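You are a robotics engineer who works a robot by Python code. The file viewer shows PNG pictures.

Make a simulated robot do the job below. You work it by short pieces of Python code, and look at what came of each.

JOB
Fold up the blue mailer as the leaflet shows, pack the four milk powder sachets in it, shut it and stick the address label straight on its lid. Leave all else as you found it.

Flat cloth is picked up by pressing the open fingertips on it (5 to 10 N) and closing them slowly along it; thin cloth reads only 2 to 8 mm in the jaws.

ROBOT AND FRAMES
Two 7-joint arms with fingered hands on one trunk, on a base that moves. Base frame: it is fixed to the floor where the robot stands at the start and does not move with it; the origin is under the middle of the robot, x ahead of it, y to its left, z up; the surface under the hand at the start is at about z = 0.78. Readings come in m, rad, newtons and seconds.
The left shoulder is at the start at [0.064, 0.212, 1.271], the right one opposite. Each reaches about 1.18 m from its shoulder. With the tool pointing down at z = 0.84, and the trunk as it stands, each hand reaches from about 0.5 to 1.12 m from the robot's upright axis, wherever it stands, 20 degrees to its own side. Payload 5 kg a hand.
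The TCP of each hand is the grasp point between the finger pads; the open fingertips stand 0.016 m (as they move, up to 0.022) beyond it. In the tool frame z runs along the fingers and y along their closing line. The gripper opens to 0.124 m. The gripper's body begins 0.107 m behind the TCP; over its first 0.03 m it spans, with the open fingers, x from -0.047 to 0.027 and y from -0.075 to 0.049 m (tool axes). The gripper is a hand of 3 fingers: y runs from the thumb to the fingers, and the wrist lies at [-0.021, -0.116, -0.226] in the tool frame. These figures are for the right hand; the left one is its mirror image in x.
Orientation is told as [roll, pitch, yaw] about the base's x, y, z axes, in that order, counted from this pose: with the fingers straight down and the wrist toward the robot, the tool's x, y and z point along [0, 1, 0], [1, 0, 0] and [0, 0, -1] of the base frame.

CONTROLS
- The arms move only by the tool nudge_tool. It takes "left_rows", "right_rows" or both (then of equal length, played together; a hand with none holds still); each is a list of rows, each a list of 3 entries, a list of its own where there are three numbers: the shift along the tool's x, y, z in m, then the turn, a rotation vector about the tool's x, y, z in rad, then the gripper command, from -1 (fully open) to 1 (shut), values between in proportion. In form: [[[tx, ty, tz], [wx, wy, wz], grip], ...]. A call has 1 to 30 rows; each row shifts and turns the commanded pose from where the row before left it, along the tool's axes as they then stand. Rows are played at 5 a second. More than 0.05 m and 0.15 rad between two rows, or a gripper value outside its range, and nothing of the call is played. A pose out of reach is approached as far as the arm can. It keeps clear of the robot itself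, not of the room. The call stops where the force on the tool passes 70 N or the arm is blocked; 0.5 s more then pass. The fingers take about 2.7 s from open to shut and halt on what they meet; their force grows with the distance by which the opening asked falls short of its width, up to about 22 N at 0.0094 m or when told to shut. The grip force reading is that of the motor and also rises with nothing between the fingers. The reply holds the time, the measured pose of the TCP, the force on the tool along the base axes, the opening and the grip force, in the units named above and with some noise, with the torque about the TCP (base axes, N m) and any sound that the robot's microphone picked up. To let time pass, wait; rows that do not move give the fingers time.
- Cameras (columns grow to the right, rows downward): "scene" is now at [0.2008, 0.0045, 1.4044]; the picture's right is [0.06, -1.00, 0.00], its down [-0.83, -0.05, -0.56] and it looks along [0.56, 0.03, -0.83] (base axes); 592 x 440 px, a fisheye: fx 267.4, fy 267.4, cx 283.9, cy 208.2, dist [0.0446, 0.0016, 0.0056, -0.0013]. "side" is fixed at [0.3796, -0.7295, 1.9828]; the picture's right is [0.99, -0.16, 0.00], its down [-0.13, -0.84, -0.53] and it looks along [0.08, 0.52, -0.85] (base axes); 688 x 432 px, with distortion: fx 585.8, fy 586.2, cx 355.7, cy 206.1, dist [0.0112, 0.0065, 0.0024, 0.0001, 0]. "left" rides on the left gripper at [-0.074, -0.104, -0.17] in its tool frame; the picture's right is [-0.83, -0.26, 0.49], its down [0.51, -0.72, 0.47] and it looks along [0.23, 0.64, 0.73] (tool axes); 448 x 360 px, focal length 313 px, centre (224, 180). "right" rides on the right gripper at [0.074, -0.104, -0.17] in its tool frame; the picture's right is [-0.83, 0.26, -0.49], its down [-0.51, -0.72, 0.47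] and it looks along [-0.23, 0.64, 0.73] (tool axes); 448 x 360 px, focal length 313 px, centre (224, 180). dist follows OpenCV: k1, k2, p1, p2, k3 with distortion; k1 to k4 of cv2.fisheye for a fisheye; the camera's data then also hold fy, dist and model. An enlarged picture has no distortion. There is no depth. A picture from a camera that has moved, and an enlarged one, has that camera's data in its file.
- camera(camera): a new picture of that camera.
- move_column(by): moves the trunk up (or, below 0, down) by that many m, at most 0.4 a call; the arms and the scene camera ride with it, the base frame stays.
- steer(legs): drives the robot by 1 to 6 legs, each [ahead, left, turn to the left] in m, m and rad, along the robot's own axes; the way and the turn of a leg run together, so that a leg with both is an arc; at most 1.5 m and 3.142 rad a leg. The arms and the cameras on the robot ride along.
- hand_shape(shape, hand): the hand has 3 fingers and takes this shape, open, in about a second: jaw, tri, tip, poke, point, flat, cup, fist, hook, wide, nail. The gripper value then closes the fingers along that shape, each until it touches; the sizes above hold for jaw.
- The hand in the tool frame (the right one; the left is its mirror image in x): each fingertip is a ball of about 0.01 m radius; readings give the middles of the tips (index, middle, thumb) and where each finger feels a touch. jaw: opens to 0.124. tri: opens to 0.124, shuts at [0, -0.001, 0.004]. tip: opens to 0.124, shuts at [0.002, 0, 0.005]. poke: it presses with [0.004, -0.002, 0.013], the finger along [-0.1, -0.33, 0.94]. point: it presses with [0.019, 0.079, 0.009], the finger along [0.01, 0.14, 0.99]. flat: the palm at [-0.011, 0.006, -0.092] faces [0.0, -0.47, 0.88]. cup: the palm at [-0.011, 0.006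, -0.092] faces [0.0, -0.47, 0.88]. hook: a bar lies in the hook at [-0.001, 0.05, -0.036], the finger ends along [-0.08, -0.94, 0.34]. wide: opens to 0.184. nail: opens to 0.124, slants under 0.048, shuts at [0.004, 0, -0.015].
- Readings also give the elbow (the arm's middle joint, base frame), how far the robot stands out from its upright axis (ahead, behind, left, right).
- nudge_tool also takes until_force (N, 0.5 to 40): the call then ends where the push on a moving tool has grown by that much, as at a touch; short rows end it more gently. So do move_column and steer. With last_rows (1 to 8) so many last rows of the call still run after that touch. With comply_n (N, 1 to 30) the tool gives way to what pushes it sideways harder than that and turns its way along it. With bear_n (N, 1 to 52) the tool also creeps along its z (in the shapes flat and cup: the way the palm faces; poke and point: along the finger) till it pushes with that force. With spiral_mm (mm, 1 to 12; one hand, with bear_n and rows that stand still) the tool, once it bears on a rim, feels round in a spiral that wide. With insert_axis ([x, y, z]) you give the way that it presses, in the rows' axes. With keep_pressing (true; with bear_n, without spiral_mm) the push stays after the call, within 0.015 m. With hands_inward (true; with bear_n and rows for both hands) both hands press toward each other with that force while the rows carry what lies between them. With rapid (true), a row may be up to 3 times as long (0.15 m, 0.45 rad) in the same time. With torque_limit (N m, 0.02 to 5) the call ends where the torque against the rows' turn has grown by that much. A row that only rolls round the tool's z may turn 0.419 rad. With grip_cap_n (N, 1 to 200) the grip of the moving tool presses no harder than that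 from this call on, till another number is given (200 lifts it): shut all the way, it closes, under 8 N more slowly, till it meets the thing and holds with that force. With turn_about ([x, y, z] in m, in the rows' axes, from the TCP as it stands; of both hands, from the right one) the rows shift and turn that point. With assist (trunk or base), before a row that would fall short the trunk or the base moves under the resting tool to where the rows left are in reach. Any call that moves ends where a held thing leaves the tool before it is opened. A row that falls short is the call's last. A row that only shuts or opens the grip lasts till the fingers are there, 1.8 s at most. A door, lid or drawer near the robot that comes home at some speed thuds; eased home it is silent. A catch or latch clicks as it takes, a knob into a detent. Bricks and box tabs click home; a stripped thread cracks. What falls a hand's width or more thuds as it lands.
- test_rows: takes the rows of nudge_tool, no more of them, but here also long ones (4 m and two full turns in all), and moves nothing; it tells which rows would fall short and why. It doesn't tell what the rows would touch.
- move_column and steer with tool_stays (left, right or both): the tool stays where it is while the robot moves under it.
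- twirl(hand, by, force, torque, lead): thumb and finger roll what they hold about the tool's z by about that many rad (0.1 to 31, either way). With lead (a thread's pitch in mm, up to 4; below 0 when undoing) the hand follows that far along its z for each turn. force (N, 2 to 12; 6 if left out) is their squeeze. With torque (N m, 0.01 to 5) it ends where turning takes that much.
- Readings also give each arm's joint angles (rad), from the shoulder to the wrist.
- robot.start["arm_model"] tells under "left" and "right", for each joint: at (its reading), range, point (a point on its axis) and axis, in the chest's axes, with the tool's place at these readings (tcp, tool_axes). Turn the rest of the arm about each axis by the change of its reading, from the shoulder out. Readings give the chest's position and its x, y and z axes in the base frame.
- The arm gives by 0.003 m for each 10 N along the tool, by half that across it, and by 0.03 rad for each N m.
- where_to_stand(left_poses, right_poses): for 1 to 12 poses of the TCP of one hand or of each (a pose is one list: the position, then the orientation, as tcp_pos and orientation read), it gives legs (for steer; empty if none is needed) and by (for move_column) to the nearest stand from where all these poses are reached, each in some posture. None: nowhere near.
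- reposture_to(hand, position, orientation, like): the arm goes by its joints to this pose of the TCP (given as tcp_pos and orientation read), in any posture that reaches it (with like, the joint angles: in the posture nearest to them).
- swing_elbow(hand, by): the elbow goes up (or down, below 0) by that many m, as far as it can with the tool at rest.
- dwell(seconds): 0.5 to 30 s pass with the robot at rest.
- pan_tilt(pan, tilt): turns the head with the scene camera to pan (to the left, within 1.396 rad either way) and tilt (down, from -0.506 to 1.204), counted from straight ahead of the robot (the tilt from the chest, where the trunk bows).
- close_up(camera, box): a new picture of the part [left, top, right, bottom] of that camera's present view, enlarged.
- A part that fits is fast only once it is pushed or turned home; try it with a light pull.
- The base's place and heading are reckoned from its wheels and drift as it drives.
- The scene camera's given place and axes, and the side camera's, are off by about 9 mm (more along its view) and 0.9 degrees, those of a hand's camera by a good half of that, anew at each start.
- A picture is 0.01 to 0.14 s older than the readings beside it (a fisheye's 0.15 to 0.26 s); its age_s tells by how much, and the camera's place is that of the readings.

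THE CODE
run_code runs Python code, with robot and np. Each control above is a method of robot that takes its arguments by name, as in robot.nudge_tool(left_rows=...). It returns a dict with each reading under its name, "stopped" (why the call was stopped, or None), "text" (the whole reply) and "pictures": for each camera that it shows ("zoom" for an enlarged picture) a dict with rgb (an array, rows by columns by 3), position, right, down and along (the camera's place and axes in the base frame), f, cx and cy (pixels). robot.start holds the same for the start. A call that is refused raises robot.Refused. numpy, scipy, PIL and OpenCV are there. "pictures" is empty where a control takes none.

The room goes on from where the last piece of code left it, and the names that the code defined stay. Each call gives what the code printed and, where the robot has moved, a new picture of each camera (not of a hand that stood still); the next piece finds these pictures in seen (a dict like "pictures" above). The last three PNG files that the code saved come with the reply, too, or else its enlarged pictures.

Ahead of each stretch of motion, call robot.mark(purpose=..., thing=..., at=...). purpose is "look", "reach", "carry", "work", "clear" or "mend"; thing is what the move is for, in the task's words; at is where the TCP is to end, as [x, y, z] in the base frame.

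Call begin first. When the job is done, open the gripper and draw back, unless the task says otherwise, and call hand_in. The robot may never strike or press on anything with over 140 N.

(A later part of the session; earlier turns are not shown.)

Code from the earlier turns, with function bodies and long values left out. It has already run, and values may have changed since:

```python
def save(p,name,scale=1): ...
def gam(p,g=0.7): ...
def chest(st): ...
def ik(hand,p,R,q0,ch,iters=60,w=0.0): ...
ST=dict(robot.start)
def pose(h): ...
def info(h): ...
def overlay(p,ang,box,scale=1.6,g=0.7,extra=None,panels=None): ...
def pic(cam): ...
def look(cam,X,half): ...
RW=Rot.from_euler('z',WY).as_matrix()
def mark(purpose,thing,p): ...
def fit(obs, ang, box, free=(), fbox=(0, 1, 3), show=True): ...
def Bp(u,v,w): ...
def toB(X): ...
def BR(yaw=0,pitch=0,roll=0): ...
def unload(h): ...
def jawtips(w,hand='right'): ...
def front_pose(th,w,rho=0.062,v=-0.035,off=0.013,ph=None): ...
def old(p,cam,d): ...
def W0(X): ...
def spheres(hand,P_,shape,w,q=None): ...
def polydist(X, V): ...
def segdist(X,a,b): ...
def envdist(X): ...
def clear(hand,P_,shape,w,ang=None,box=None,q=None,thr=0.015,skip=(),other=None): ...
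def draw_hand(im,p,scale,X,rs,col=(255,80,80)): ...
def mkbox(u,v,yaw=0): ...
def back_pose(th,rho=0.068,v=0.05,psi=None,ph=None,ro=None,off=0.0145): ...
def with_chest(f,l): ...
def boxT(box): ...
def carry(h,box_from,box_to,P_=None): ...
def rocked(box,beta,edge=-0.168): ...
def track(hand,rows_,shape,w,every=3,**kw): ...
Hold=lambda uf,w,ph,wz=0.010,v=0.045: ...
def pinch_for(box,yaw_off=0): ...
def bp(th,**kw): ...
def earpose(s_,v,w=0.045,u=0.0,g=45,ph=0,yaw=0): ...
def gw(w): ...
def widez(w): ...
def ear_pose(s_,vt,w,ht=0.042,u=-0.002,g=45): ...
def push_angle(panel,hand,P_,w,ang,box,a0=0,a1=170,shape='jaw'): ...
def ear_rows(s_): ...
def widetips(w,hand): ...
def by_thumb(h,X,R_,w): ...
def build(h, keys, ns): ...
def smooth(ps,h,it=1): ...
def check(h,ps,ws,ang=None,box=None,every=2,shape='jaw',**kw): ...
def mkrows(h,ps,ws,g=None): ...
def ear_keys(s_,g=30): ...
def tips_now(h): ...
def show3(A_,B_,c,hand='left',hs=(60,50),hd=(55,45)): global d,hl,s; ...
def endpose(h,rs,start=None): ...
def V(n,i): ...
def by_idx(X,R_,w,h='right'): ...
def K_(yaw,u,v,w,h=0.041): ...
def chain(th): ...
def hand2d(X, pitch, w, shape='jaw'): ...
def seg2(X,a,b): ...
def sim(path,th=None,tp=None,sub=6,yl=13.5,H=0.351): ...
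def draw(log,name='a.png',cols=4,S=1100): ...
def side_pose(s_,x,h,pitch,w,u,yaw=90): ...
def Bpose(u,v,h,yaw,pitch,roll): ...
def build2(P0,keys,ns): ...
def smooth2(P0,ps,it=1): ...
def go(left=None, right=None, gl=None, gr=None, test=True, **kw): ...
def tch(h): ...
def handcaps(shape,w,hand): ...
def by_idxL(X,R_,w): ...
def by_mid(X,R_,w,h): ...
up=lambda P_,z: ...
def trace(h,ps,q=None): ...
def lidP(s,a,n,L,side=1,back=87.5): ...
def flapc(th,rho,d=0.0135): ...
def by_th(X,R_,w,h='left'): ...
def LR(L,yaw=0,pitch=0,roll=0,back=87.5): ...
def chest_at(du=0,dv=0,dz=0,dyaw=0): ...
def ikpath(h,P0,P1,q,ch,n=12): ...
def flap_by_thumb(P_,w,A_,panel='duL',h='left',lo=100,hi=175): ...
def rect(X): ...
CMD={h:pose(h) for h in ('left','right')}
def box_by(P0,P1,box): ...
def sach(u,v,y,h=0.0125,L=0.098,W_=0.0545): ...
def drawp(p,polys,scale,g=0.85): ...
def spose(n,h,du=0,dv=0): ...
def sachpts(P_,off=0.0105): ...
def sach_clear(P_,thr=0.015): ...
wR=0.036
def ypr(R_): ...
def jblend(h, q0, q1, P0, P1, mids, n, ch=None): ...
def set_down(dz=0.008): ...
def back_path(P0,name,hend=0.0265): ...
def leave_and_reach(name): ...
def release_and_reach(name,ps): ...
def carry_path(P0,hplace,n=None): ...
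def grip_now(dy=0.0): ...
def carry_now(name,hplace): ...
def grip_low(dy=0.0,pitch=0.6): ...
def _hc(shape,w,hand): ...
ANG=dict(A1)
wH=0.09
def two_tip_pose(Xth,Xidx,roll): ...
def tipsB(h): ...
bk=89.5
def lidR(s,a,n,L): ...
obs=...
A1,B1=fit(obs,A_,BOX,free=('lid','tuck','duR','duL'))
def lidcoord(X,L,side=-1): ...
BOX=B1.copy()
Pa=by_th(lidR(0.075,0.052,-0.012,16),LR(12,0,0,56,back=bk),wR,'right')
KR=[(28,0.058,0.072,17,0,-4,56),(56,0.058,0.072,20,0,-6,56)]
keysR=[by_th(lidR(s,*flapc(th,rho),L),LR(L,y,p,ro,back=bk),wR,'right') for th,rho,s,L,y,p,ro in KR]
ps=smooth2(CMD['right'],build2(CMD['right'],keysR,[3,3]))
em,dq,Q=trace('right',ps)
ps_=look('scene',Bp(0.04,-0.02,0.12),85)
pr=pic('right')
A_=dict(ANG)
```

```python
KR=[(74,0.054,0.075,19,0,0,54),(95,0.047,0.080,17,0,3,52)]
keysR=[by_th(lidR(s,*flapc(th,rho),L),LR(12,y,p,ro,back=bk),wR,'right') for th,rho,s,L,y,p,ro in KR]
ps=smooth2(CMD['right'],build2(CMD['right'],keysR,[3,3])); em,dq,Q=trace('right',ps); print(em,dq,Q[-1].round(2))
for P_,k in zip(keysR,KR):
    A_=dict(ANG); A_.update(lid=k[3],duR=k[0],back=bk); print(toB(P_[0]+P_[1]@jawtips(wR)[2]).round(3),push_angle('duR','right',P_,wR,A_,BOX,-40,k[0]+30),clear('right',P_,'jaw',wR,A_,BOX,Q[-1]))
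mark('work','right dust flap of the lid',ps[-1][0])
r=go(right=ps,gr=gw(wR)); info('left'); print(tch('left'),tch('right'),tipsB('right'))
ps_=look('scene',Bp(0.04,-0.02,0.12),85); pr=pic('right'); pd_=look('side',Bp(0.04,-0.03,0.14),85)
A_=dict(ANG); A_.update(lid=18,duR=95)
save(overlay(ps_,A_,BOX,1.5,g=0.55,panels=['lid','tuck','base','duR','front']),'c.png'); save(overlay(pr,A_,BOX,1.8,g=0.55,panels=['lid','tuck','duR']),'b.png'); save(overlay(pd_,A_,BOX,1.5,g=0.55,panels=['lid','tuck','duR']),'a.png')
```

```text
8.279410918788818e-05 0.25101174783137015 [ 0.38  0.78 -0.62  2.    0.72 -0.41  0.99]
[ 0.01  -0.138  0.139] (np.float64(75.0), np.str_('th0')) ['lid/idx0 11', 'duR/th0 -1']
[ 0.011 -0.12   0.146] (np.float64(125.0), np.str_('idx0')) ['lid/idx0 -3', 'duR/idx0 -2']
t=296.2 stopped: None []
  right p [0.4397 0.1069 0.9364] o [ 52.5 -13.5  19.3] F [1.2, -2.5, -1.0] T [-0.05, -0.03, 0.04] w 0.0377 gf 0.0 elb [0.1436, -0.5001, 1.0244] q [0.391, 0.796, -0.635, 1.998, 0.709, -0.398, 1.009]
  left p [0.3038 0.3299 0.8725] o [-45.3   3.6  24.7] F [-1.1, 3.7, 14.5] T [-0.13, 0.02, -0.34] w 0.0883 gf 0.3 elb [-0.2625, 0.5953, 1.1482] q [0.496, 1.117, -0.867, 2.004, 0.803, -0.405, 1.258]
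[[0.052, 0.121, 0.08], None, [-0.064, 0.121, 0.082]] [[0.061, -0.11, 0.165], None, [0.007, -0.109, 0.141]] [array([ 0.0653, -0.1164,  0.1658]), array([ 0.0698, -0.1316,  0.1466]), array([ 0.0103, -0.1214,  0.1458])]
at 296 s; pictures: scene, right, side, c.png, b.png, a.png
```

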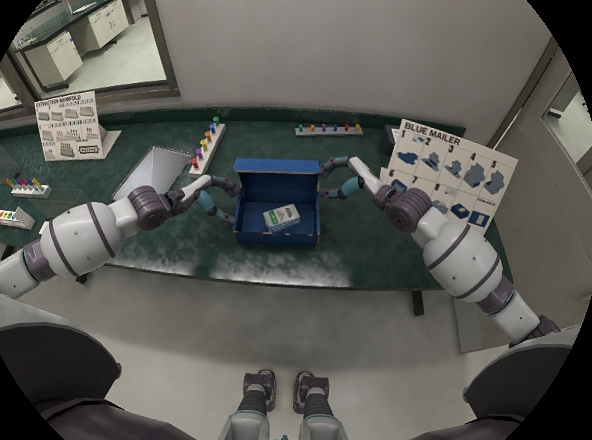

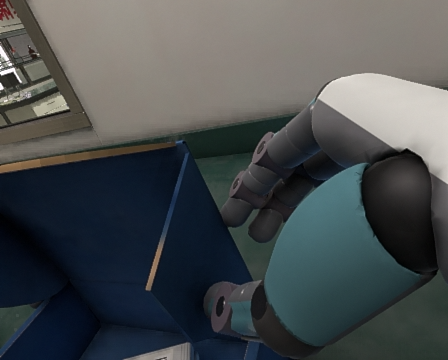

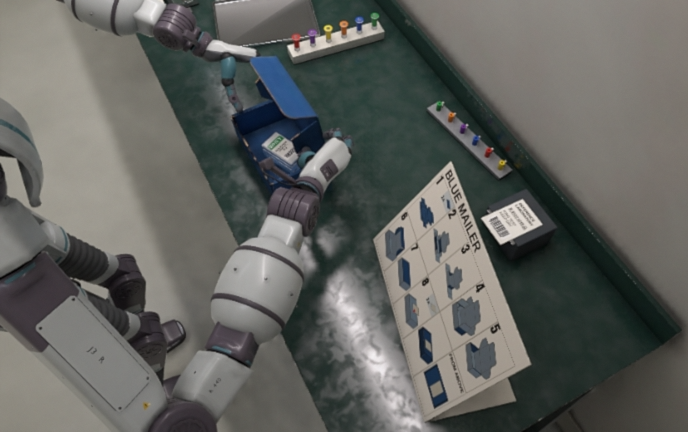

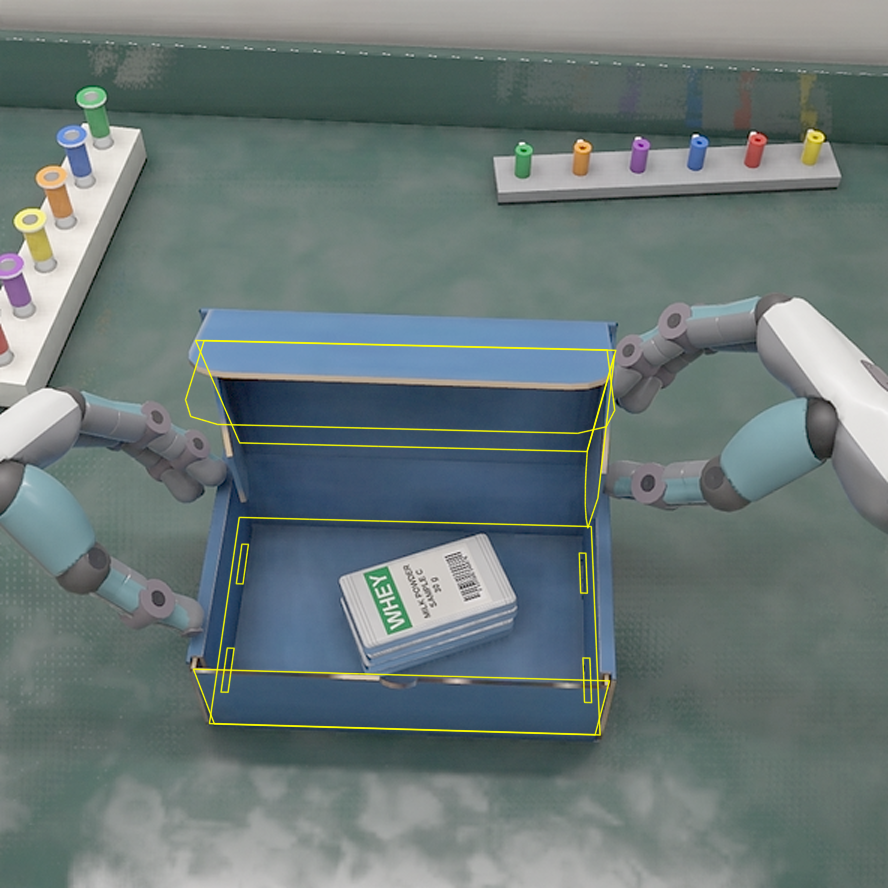

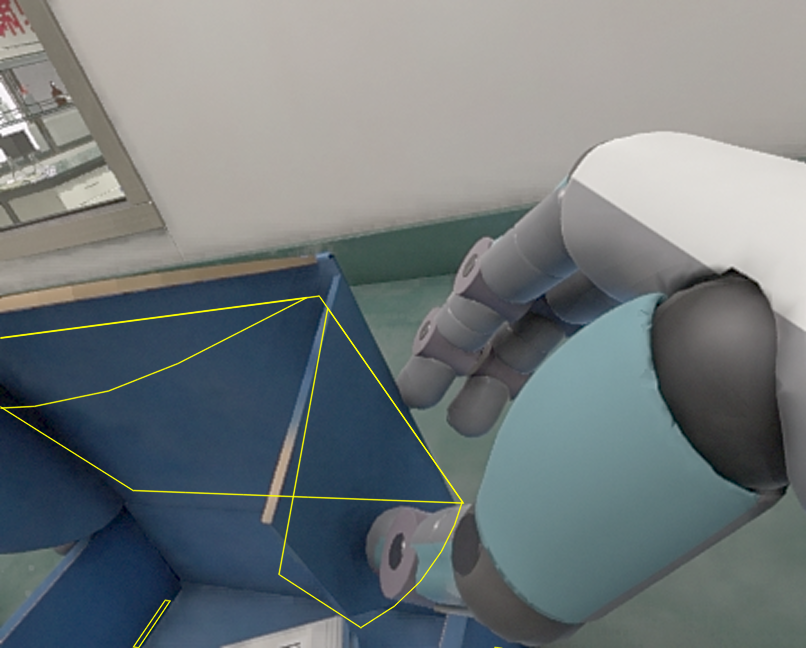

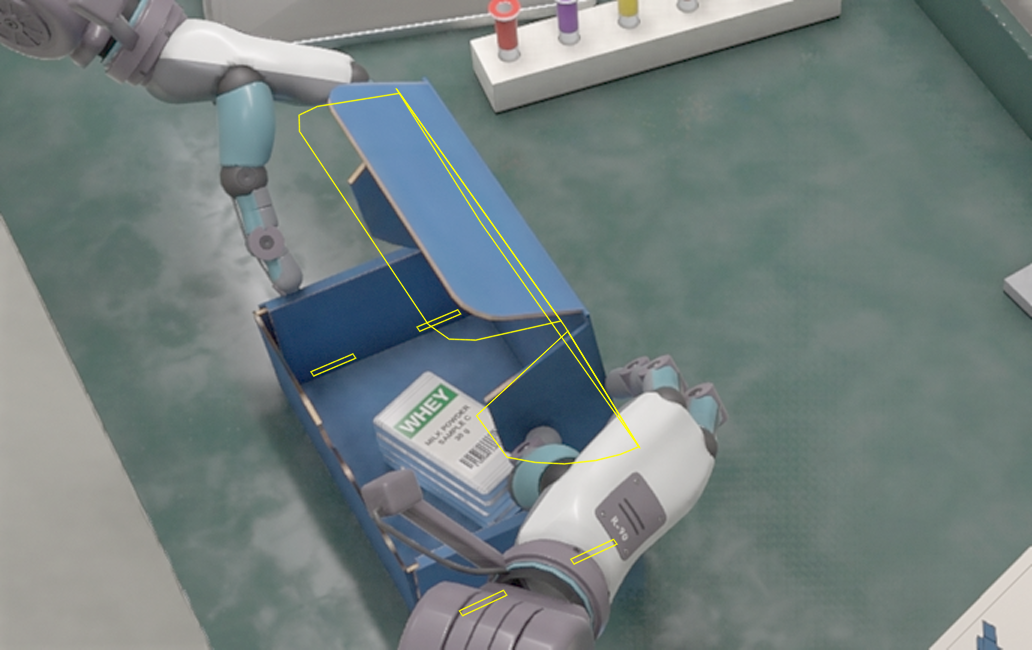

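```python
keysR=[by_th(lidR(s,a,n,L),LR(L+2,0,p,52,back=bk),wR,'right') for s,a,n,L,p in ((0.083,0.009,0.043,5,3),(0.085,-0.018,0.043,2,2),(0.087,-0.047,0.043,2,0))]
ps=smooth2(CMD['right'],build2(CMD['right'],keysR,[2,3,3])); em,dq,Q=trace('right',ps); print(em,dq,Q[-1].round(2))
for P_,L,th in zip(keysR,(6,3,2),(97,125,148)):
    A_=dict(ANG); A_.update(lid=L,duR=th,back=bk); print([toB(P_[0]+P_[1]@t).round(3) for t in jawtips(wR)],flap_by_thumb(P_,wR,A_,'duR','right',60),clear('right',P_,'jaw',wR,A_,BOX,Q[-1]))
mark('work','right dust flap of the lid',ps[-1][0])
r=go(right=ps[:4],gr=gw(wR)); print(tch('right'))
if np.linalg.norm(ST['right_ft_force'])<6.5: r=go(right=ps[4:],gr=gw(wR))
info('left'); print(tch('left'),tch('right'),tipsB('right'))
ps_=look('scene',Bp(0.04,-0.02,0.12),85); pr=pic('right'); pd_=look('side',Bp(0.04,-0.03,0.14),85)
A_=dict(ANG); A_.update(lid=2,duR=148)
save(overlay(ps_,A_,BOX,1.5,g=0.55,panels=['lid','tuck','base','duR','front']),'c.png'); save(overlay(pr,A_,BOX,1.8,g=0.55,panels=['lid','tuck','duR']),'b.png')
```

```text
0.0001787225783498608 0.05318723274512488 [ 0.56  0.69 -0.71  1.96  0.79 -0.64  1.07]
[array([ 0.085, -0.115,  0.177]), array([ 0.088, -0.13 ,  0.157]), array([ 0.03 , -0.119,  0.163])] (np.float64(98.0), 'th0') ['lid/idx0 2', 'duR/th0 -1']
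[array([ 0.09 , -0.088,  0.177]), array([ 0.091, -0.102,  0.158]), array([ 0.034, -0.092,  0.167])] (np.float64(132.0), 'th0') ['lid/idx0 1', 'duR/th0 -6']
[array([ 0.09 , -0.057,  0.178]), array([ 0.091, -0.072,  0.159]), array([ 0.034, -0.063,  0.169])] (np.float64(151.0), 'th0') ['lid/idx0 0', 'duR/th0 -3']
t=297.6 stopped: None []
  right p [0.4525 0.1338 0.9525] o [51.9 -6.2 20.2] F [0.1, -1.6, -0.3] T [-0.01, -0.03, 0.06] w 0.036 gf 0.1 elb [0.1812, -0.4733, 1.0331] q [0.518, 0.766, -0.682, 1.97, 0.81, -0.56, 1.038]
[None, None, [0.032, -0.09, 0.162]]
t=298.9 stopped: None []
  right p [0.4413 0.169  0.9559] o [52.  -3.8 21.9] F [0.3, -4.0, 0.9] T [0.02, 0.0, 0.08] w 0.0376 gf 0.0 elb [0.1947, -0.4445, 1.0213] q [0.564, 0.702, -0.71, 1.958, 0.812, -0.637, 1.051]
  left p [0.304  0.3305 0.8723] o [-45.3   2.9  25.4] F [-3.9, 3.1, 13.4] T [0.0, -0.27, 0.11] w 0.0886 gf 0.4 elb [-0.2662, 0.5927, 1.1446] q [0.471, 1.11, -0.845, 2.009, 0.761, -0.408, 1.288]
[[0.052, 0.123, 0.081], None, [-0.064, 0.121, 0.082]] [[0.082, -0.059, 0.18], None, [0.041, -0.059, 0.17]] [array([ 0.0909, -0.059 ,  0.1804]), array([ 0.0925, -0.0733,  0.1611]), array([ 0.0342, -0.0648,  0.1714])]
at 299 s; pictures: scene, right, side, c.png, b.png
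```

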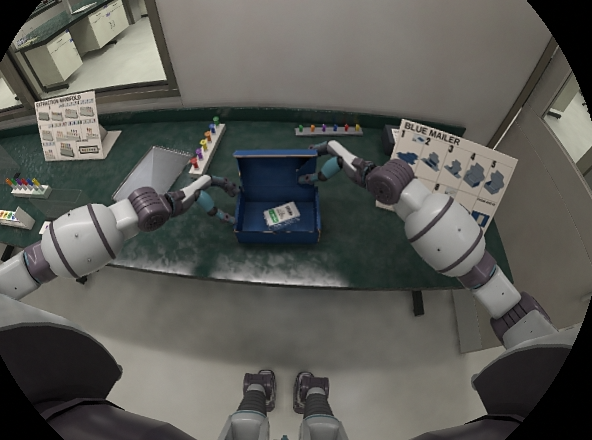

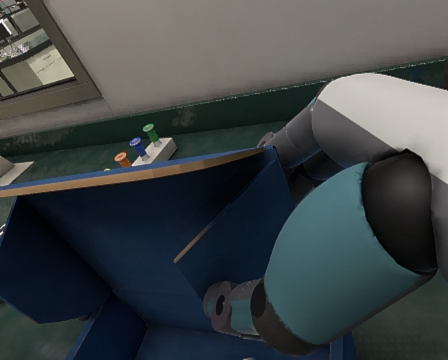

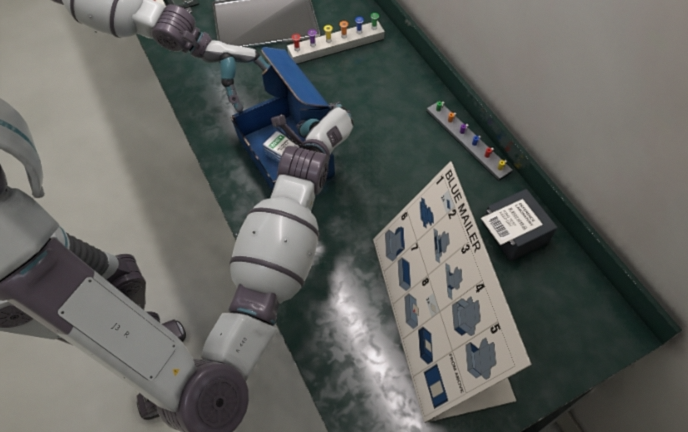

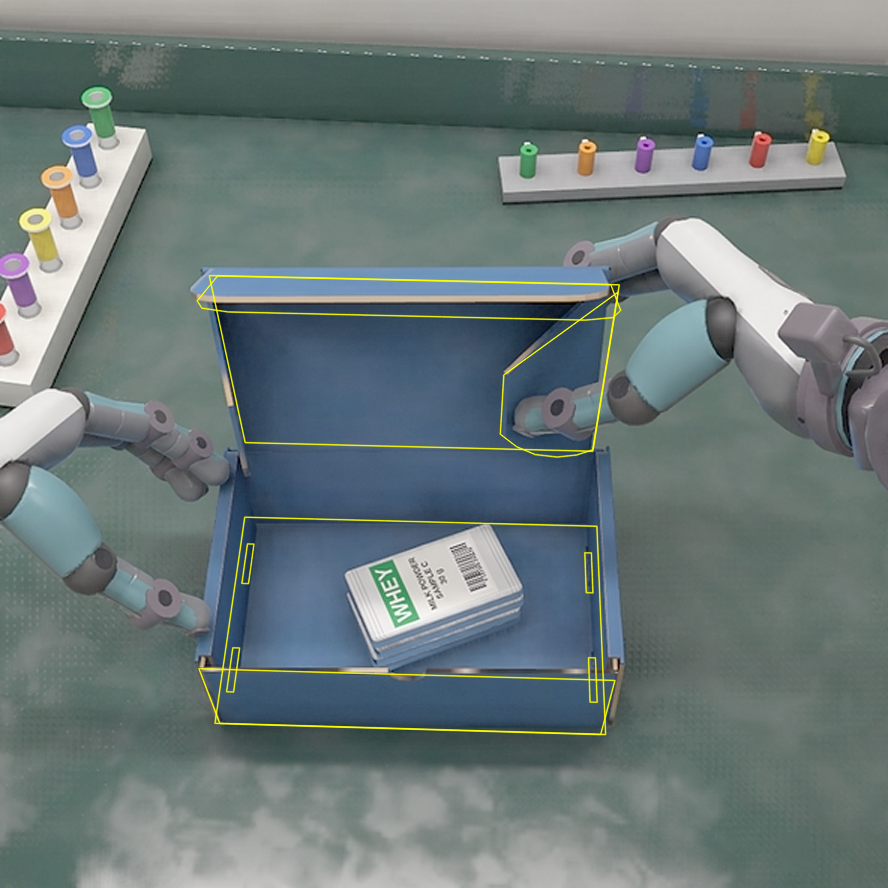

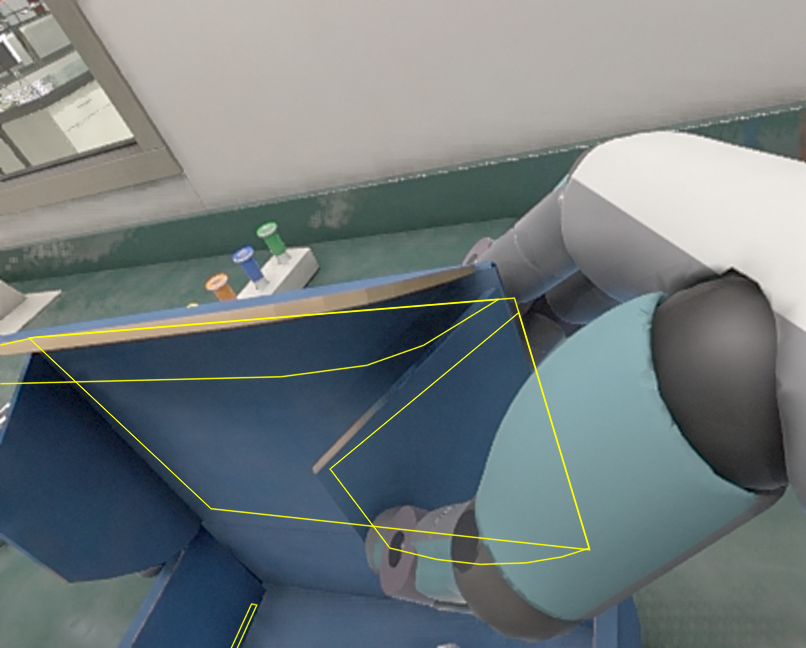

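```python
obs=[(ps_,1.5,'tuck',V('tuck',0),(207,270)),(ps_,1.5,'tuck',V('tuck',7),(606,268)),(ps_,1.5,'duR',V('duR',6),(505,372)),(ps_,1.5,'front',V('front',1),(204,668)),(ps_,1.5,'front',V('front',2),(619,669)),(ps_,1.5,'base',V('base',3),(611,720)),(ps_,1.5,'duL',V('duL',6),(231,405)),(ps_,1.5,'back',V('back',1),(231,451)),(ps_,1.5,'back',V('back',2),(605,449)),(ps_,1.5,'tuck',V('tuck',4),(575,302))]
A1,B1=fit(obs,A_,BOX,free=('lid','tuck','duR','duL','back','front'))
Hh=np.array([0.080,0.0832]); LL=0.1483; LT=0.0752
def geo(L,th):
    l=np.radians(L); t=np.radians(L+th); C=Hh+LL*np.array([-np.sin(l),np.cos(l)]); d=np.array([-np.sin(t),np.cos(t)]); n=np.array([np.cos(t),np.sin(t)]); return C,d,n
def thumb2d(L,th,rho): C,d,n=geo(L,th); return C+rho*d+0.0145*n
Lg,Tg=np.meshgrid(np.arange(0,90.1,0.25),np.arange(50,130,0.25),indexing='ij')
def energy(sl,st):
    Ml=sl*np.minimum(0.0061*(Lg[:,0]-5)+0.03,0.0061*(0.26*Lg[:,0]+10)+0.03)-0.028*np.sin(np.radians(Lg[:,0]+25))
    Mt=st*np.minimum(0.0058*(Tg[0]-61)+0.03,0.0058*(0.26*Tg[0]+10)+0.03)
    return np.cumsum(Ml)[:,None]+np.cumsum(Mt)[None,:]
def equil(T,F,E):
    l=np.radians(Lg); t=np.radians(Lg+Tg); Cx=Hh[0]-LL*np.sin(l); Cy=Hh[1]+LL*np.cos(l)
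    nT=(T[0]-Cx)*np.cos(t)+(T[1]-Cy)*np.sin(t); rT=-(T[0]-Cx)*np.sin(t)+(T[1]-Cy)*np.cos(t)
    nF=(F[0]-Hh[0])*np.cos(l)+(F[1]-Hh[1])*np.sin(l); sF=-(F[0]-Hh[0])*np.sin(l)+(F[1]-Hh[1])*np.cos(l)
    ok=(nT>=0.0144)&(rT>0)&((nF>=0.0135)|(sF>LL+0.01)); i=np.argmin(np.where(ok,E,1e9)); i=np.unravel_index(i,E.shape)
    L,th=Lg[i],Tg[i]; C,d,n=geo(L,th); tip=C+LT*d+0.003*n
    return 'L%.0f th%.0f rho%.3f nF%.3f tip(%.3f,%.3f)'%(L,th,rT[i],nF[i],*tip)
wC=0.062; D=wC+0.0206
PLAN=[(5,59,0.056,4),(18,68,0.057,4),(32,76,0.056,4),(44,86,0.053,4),(52,97,0.049,6),(57,104,0.045,11),(64,104,0.042,18),(71,103,0.038,24)]
E1,E2=energy(1,1),energy(1.7,0.9)
for L,th,rho,p in PLAN:
    T=thumb2d(L,th,rho); F=T+D*np.array([np.cos(np.radians(p)),np.sin(np.radians(p))]); C,d,n=geo(L,th); nF=(F-Hh)@[np.cos(np.radians(L)),np.sin(np.radians(L))]
    print((L,th),T.round(3),'nF%.3f'%nF,'tip',(C+LT*d+0.003*n).round(3),'|',equil(T,F,E1),'|',equil(T,F,E2))
```

```text
res [[6, 1], [-2, 2], [3, -3], [0, 1], [0, -1], [-2, 0], [0, 0], [-3, -1], [-5, 1], [8, 0]]
box W [0.0422 0.0474 0.002 ] yaw 3.5 [] {'front': 85.3, 'back': 95.2, 'efL': 90.0, 'efR': 90.0, 'lid': -7.5, 'duL': 103.3, 'duR': 143.0, 'ebL': 90.0, 'ebR': 90.0, 'outR': 90.0, 'spR': 92.0, 'inR': 88.0, 'outL': 90.0, 'spL': 92.0, 'inL': 88.0, 'tuck': 60.4}
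(5, 59) [0.023 0.269] nF0.042 tip [0.001 0.267] | L6 th57 rho0.055 nF0.045 tip(-0.000,0.268) | L5 th59 rho0.056 nF0.042 tip(0.001,0.267)
(18, 68) [-0.022  0.243] nF0.033 tip [-0.041  0.232] | L20 th64 rho0.053 nF0.038 tip(-0.045,0.234) | L16 th72 rho0.063 nF0.026 tip(-0.035,0.232)
(32, 76) [-0.056  0.205] nF0.022 tip [-0.071  0.189] | L38 th65 rho0.044 nF0.035 tip(-0.084,0.188) | L28 th81 rho0.064 nF0.014 tip(-0.063,0.191)
(44, 86) [-0.073  0.167] nF0.011 tip [-0.083  0.144] | L56 th63 rho0.027 nF0.034 tip(-0.110,0.134) | L45 th84 rho0.050 nF0.014 tip(-0.085,0.142)
(52, 97) [-0.075  0.14 ] nF0.007 tip [-0.078  0.112] | L70 th58 rho0.008 nF0.037 tip(-0.121,0.090) | L56 th94 rho0.038 nF0.014 tip(-0.083,0.102)
(57, 104) [-0.073  0.126] nF0.010 tip [-0.072  0.094] | L60 th104 rho0.038 nF0.014 tip(-0.073,0.087) | L59 th104 rho0.039 nF0.014 tip(-0.072,0.088)
(64, 104) [-0.076  0.11 ] nF0.013 tip [-0.072  0.075] | L64 th104 rho0.041 nF0.014 tip(-0.072,0.075) | L64 th104 rho0.041 nF0.014 tip(-0.072,0.075)
(71, 103) [-0.079  0.095] nF0.016 tip [-0.071  0.057] | L70 th103 rho0.042 nF0.014 tip(-0.071,0.061) | L70 th103 rho0.042 nF0.014 tip(-0.071,0.061)
at 299 s; pictures: none, as the robot has not moved
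```

```python
BOX[3]+=np.radians(1.0); BOX[:3]+=RW@np.array([0.002,0,0])
def B3(T,v): return Bp(T[0],v,T[1])
P2=by_th(lidR(0.087,-0.015,0.052,2),LR(3,0,3,50,back=bk),0.05,'right'); P3=by_th(lidR(0.095,0.04,0.057,3),LR(3,0,2,42,back=bk),wC,'right')
P4=by_th(Bp(0.022,-0.165,0.25),BR(2,0,25),wC,'right'); P5=by_th(Bp(0.022,-0.11,0.302),BR(4,-4,12),wC,'right'); P6=by_th(Bp(0.024,-0.005,0.292),BR(5,-8,0),wC,'right')
ps=smooth2(CMD['right'],build2(CMD['right'],[P2,P3,P4,P5,P6],[2,3,3,3,4])); ws=[0.043,0.05,0.056,wC]+[wC]*11
q=ST['right_joint angles']; o=spheres('left',pose('left'),'jaw',wH,ST['left_joint angles']); A_=dict(ANG); A_.update(lid=3,tuck=58,duR=100,back=bk); ok=True
for i,(P_,w) in enumerate(zip(ps,ws)):
    q,e=ik('right',*P_,q,chest(ST)); c=clear('right',P_,'jaw',w,A_,BOX,q,other=o,thr=0.012); print(i,'%.3f'%e,c,end='; ')
    if e>1e-3 or (i>4 and any(int(x.split()[-1])<6 for x in c)): ok=False
print(q.round(2))
if ok:
    mark('reach','tuck flap of the lid',ps[-1][0]); r=go(right=ps,gr=[gw(w) for w in ws]); info('left'); print(tch('left'),tipsB('right'))
    ps_=look('scene',Bp(0.04,0,0.12),85); pl=pic('left'); pd_=look('side',Bp(0.04,-0.0,0.14),85)
    save(overlay(ps_,A_,BOX,1.5,g=0.55,panels=['lid','tuck','base','duR','front']),'c.png'); save(overlay(pl,A_,BOX,1.8,g=0.55,panels=['lid','tuck','duR','duL']),'b.png'); save(overlay(pd_,A_,BOX,1.5,g=0.55,panels=['lid','tuck','duR','front']),'a.png')
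```

```text
0 0.000 ['lid/idx0 3', 'duR/th1 -13']; 1 0.000 ['lid/idx0 6', 'duR/th0 -12']; 2 0.000 ['lid/idx0 9', 'duR/th0 -2']; 3 0.000 []; 4 0.000 []; 5 0.000 []; 6 0.000 []; 7 0.000 []; 8 0.000 []; 9 0.000 []; 10 0.000 []; 11 0.000 []; 12 0.000 []; 13 0.000 []; 14 0.000 []; [ 1.22  0.39 -1.07  1.93  0.7  -1.75  1.05]
t=303.1 stopped: None []
  right p [0.4212 0.2353 1.0713] o [-0.1  7.9 27.6] F [-0.3, -0.1, 0.0] T [0.01, 0.02, -0.02] w 0.0613 gf 0.0 elb [0.3684, -0.2358, 1.1502] q [1.223, 0.394, -1.072, 1.925, 0.696, -1.751, 1.052]
  left p [0.3044 0.33   0.8732] o [-45.4   2.9  25.3] F [-0.7, 0.6, 12.6] T [-0.03, -0.26, 0.04] w 0.0888 gf 0.0 elb [-0.2666, 0.5924, 1.1457] q [0.471, 1.11, -0.845, 2.009, 0.761, -0.407, 1.286]
[[0.054, 0.121, 0.082], None, [-0.063, 0.122, 0.082]] [array([0.1056, 0.0121, 0.2795]), array([ 0.108 , -0.0117,  0.2798]), array([ 0.0259, -0.004 ,  0.2922])]
at 303 s; pictures: scene, right, side, c.png, b.png, a.png
```

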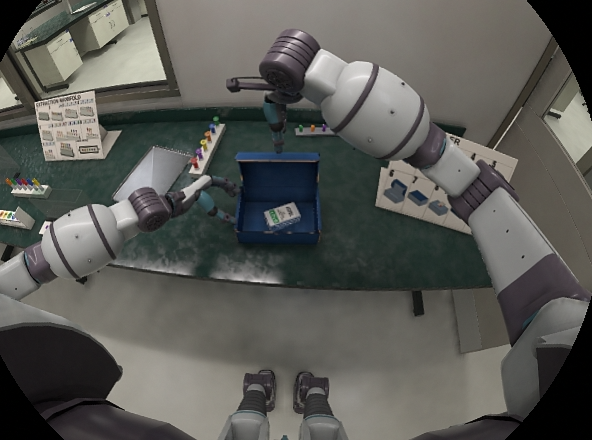

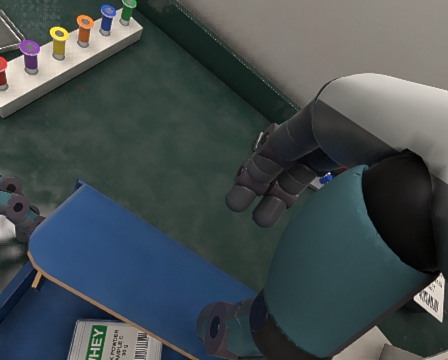

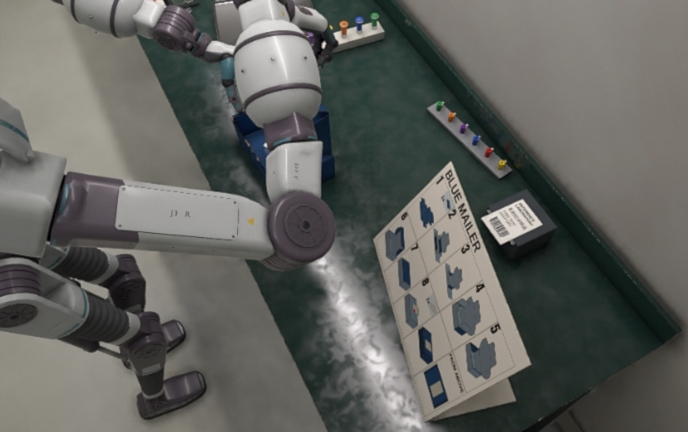

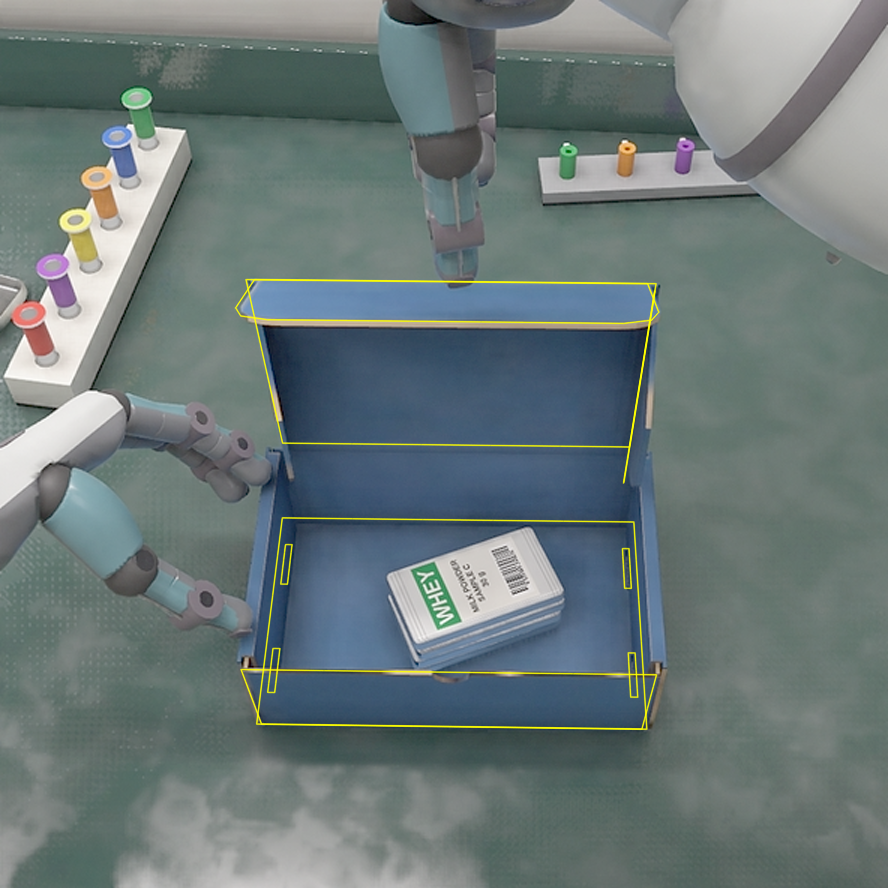

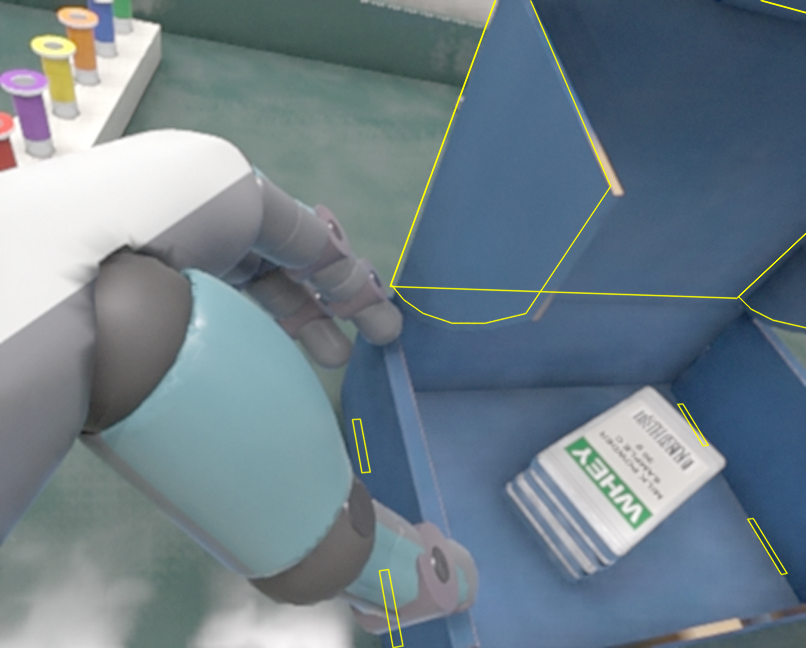

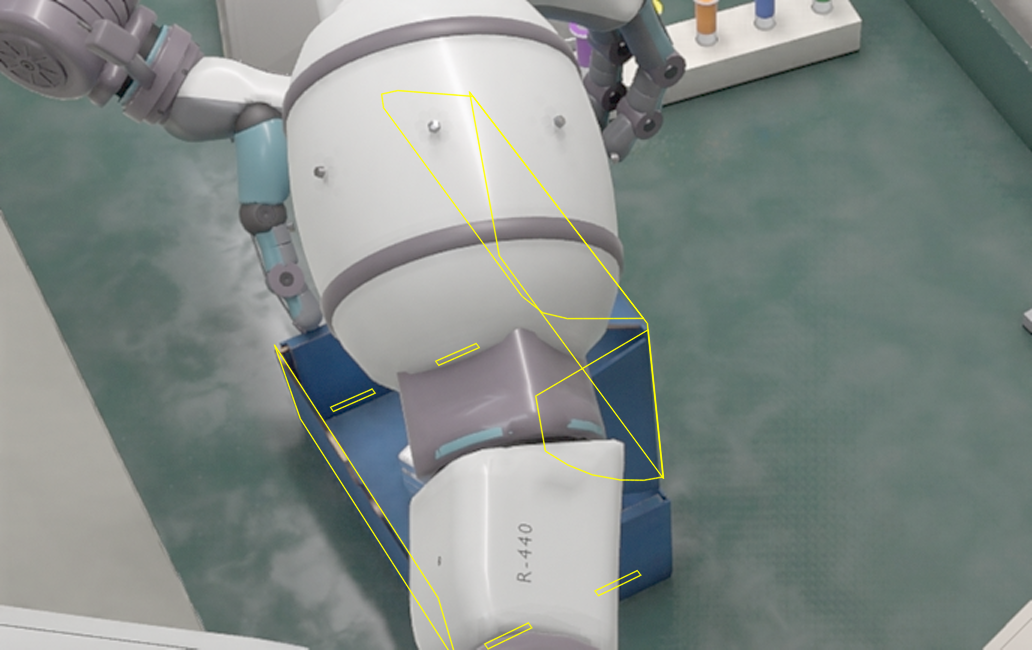

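```python
z1=look('scene',Bp(0.04,-0.11,0.12),32); z2=look('scene',Bp(0.04,0.11,0.12),32)
obs=[(ps_,1.5,'tuck',V('tuck',0),(253,281)),(ps_,1.5,'tuck',V('tuck',7),(648,284)),(ps_,1.5,'duR',V('duR',6),(649,427)),(ps_,1.5,'front',V('front',1),(245,668)),(ps_,1.5,'front',V('front',2),(660,672)),(ps_,1.5,'base',V('base',3),(651,725)),(ps_,1.5,'base',V('base',0),(260,723)),(ps_,1.5,'duL',V('duL',6),(281,422)),(ps_,1.5,'back',V('back',1),(273,451)),(ps_,1.5,'tuck',V('tuck',4),(620,328)),(ps_,1.5,'tuck',V('tuck',3),(272,325)),(pl,1.8,'duL',V('duL',6),(620,192)),(pl,1.8,'duL',V('duL',5),(537,318))]
A1,B1=fit(obs,A_,BOX,free=('lid','tuck','duR','duL','back','front'))
save(np.hstack([gam(z2,0.55),gam(z1,0.55)]),'a.png',1.3); save(np.hstack([overlay(z2,A1,B1,1.3,g=0.55,panels=['duL','spL','inL']),overlay(z1,A1,B1,1.3,g=0.55,panels=['duR','spR','inR'])]),'b.png')
```

```text
res [[2, 2], [1, 1], [0, -1], [0, 1], [0, -1], [-1, 0], [0, 0], [-3, -1], [-2, -4], [6, -1], [-3, 1], [3, -1], [-1, 0]]
box W [0.0404 0.0458 0.002 ] yaw 3.0 [] {'front': 86.3, 'back': 92.1, 'efL': 90.0, 'efR': 90.0, 'lid': 0.3, 'duL': 105.3, 'duR': 94.3, 'ebL': 90.0, 'ebR': 90.0, 'outR': 90.0, 'spR': 92.0, 'inR': 88.0, 'outL': 90.0, 'spL': 92.0, 'inL': 88.0, 'tuck': 59.2}
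at 303 s; pictures: a.png, b.png
```

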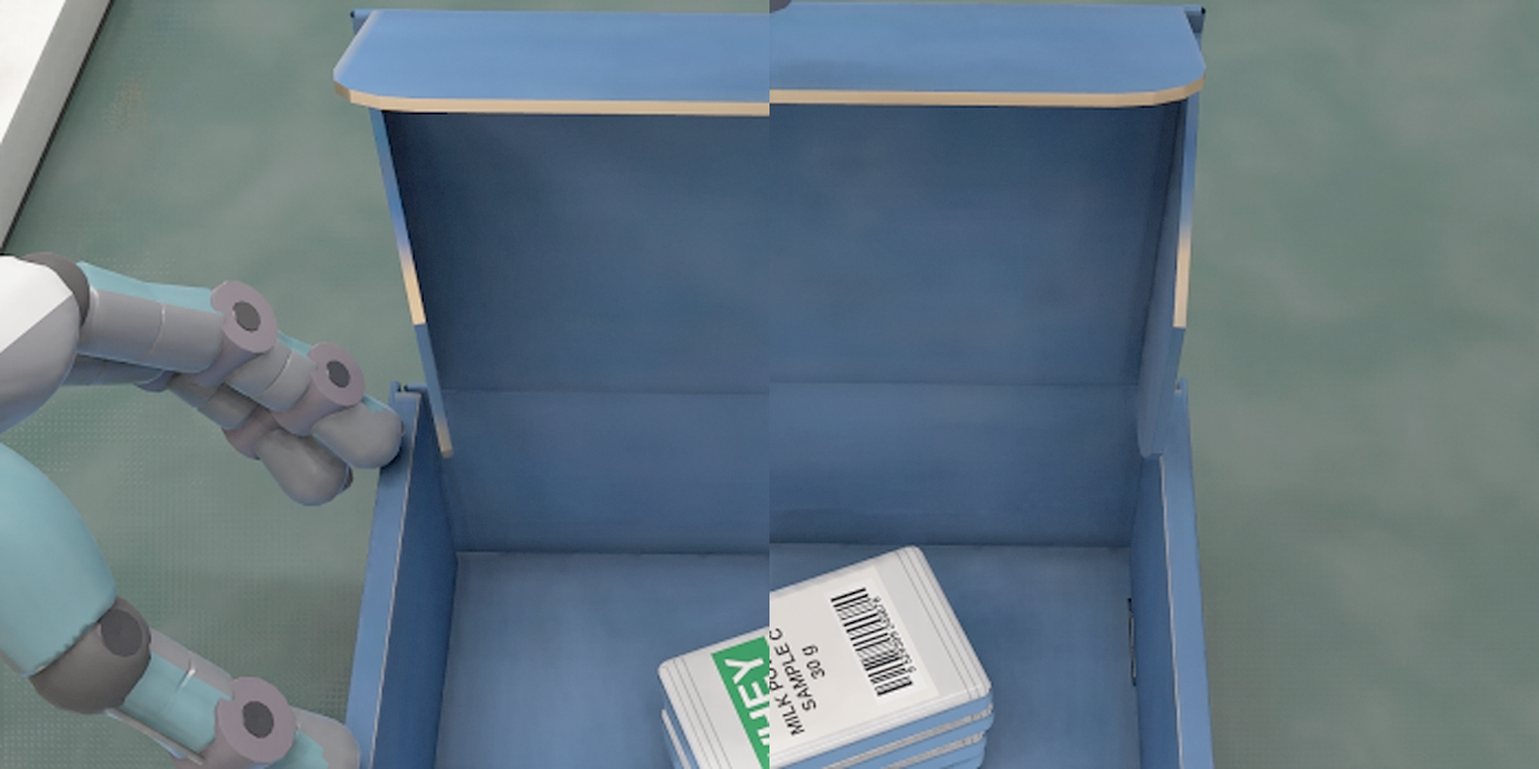

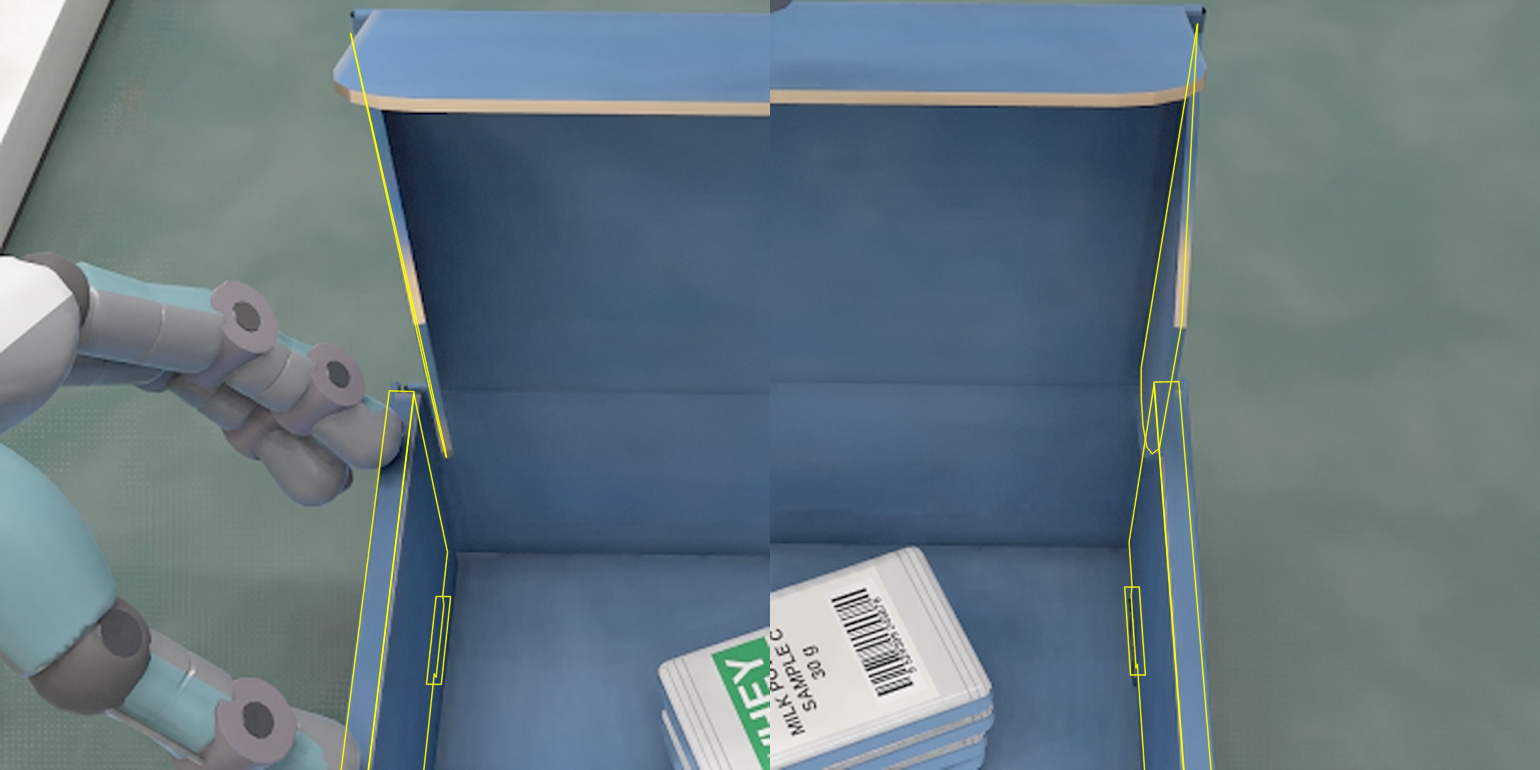

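```python
BOX=B1.copy(); ANG=dict(A1)
z1=look('scene',Bp(0.01,-0.11,0.01),18); z2=look('scene',Bp(0.01,0.11,0.01),18); z3=look('left',Bp(0.03,-0.11,0.03),(50,40))
save(np.hstack([gam(z2,0.45),gam(z1,0.45)]),'a.png',1.2); save(gam(z3,0.45),'b.png',2)
```

```text
at 303 s; pictures: a.png, b.png
```

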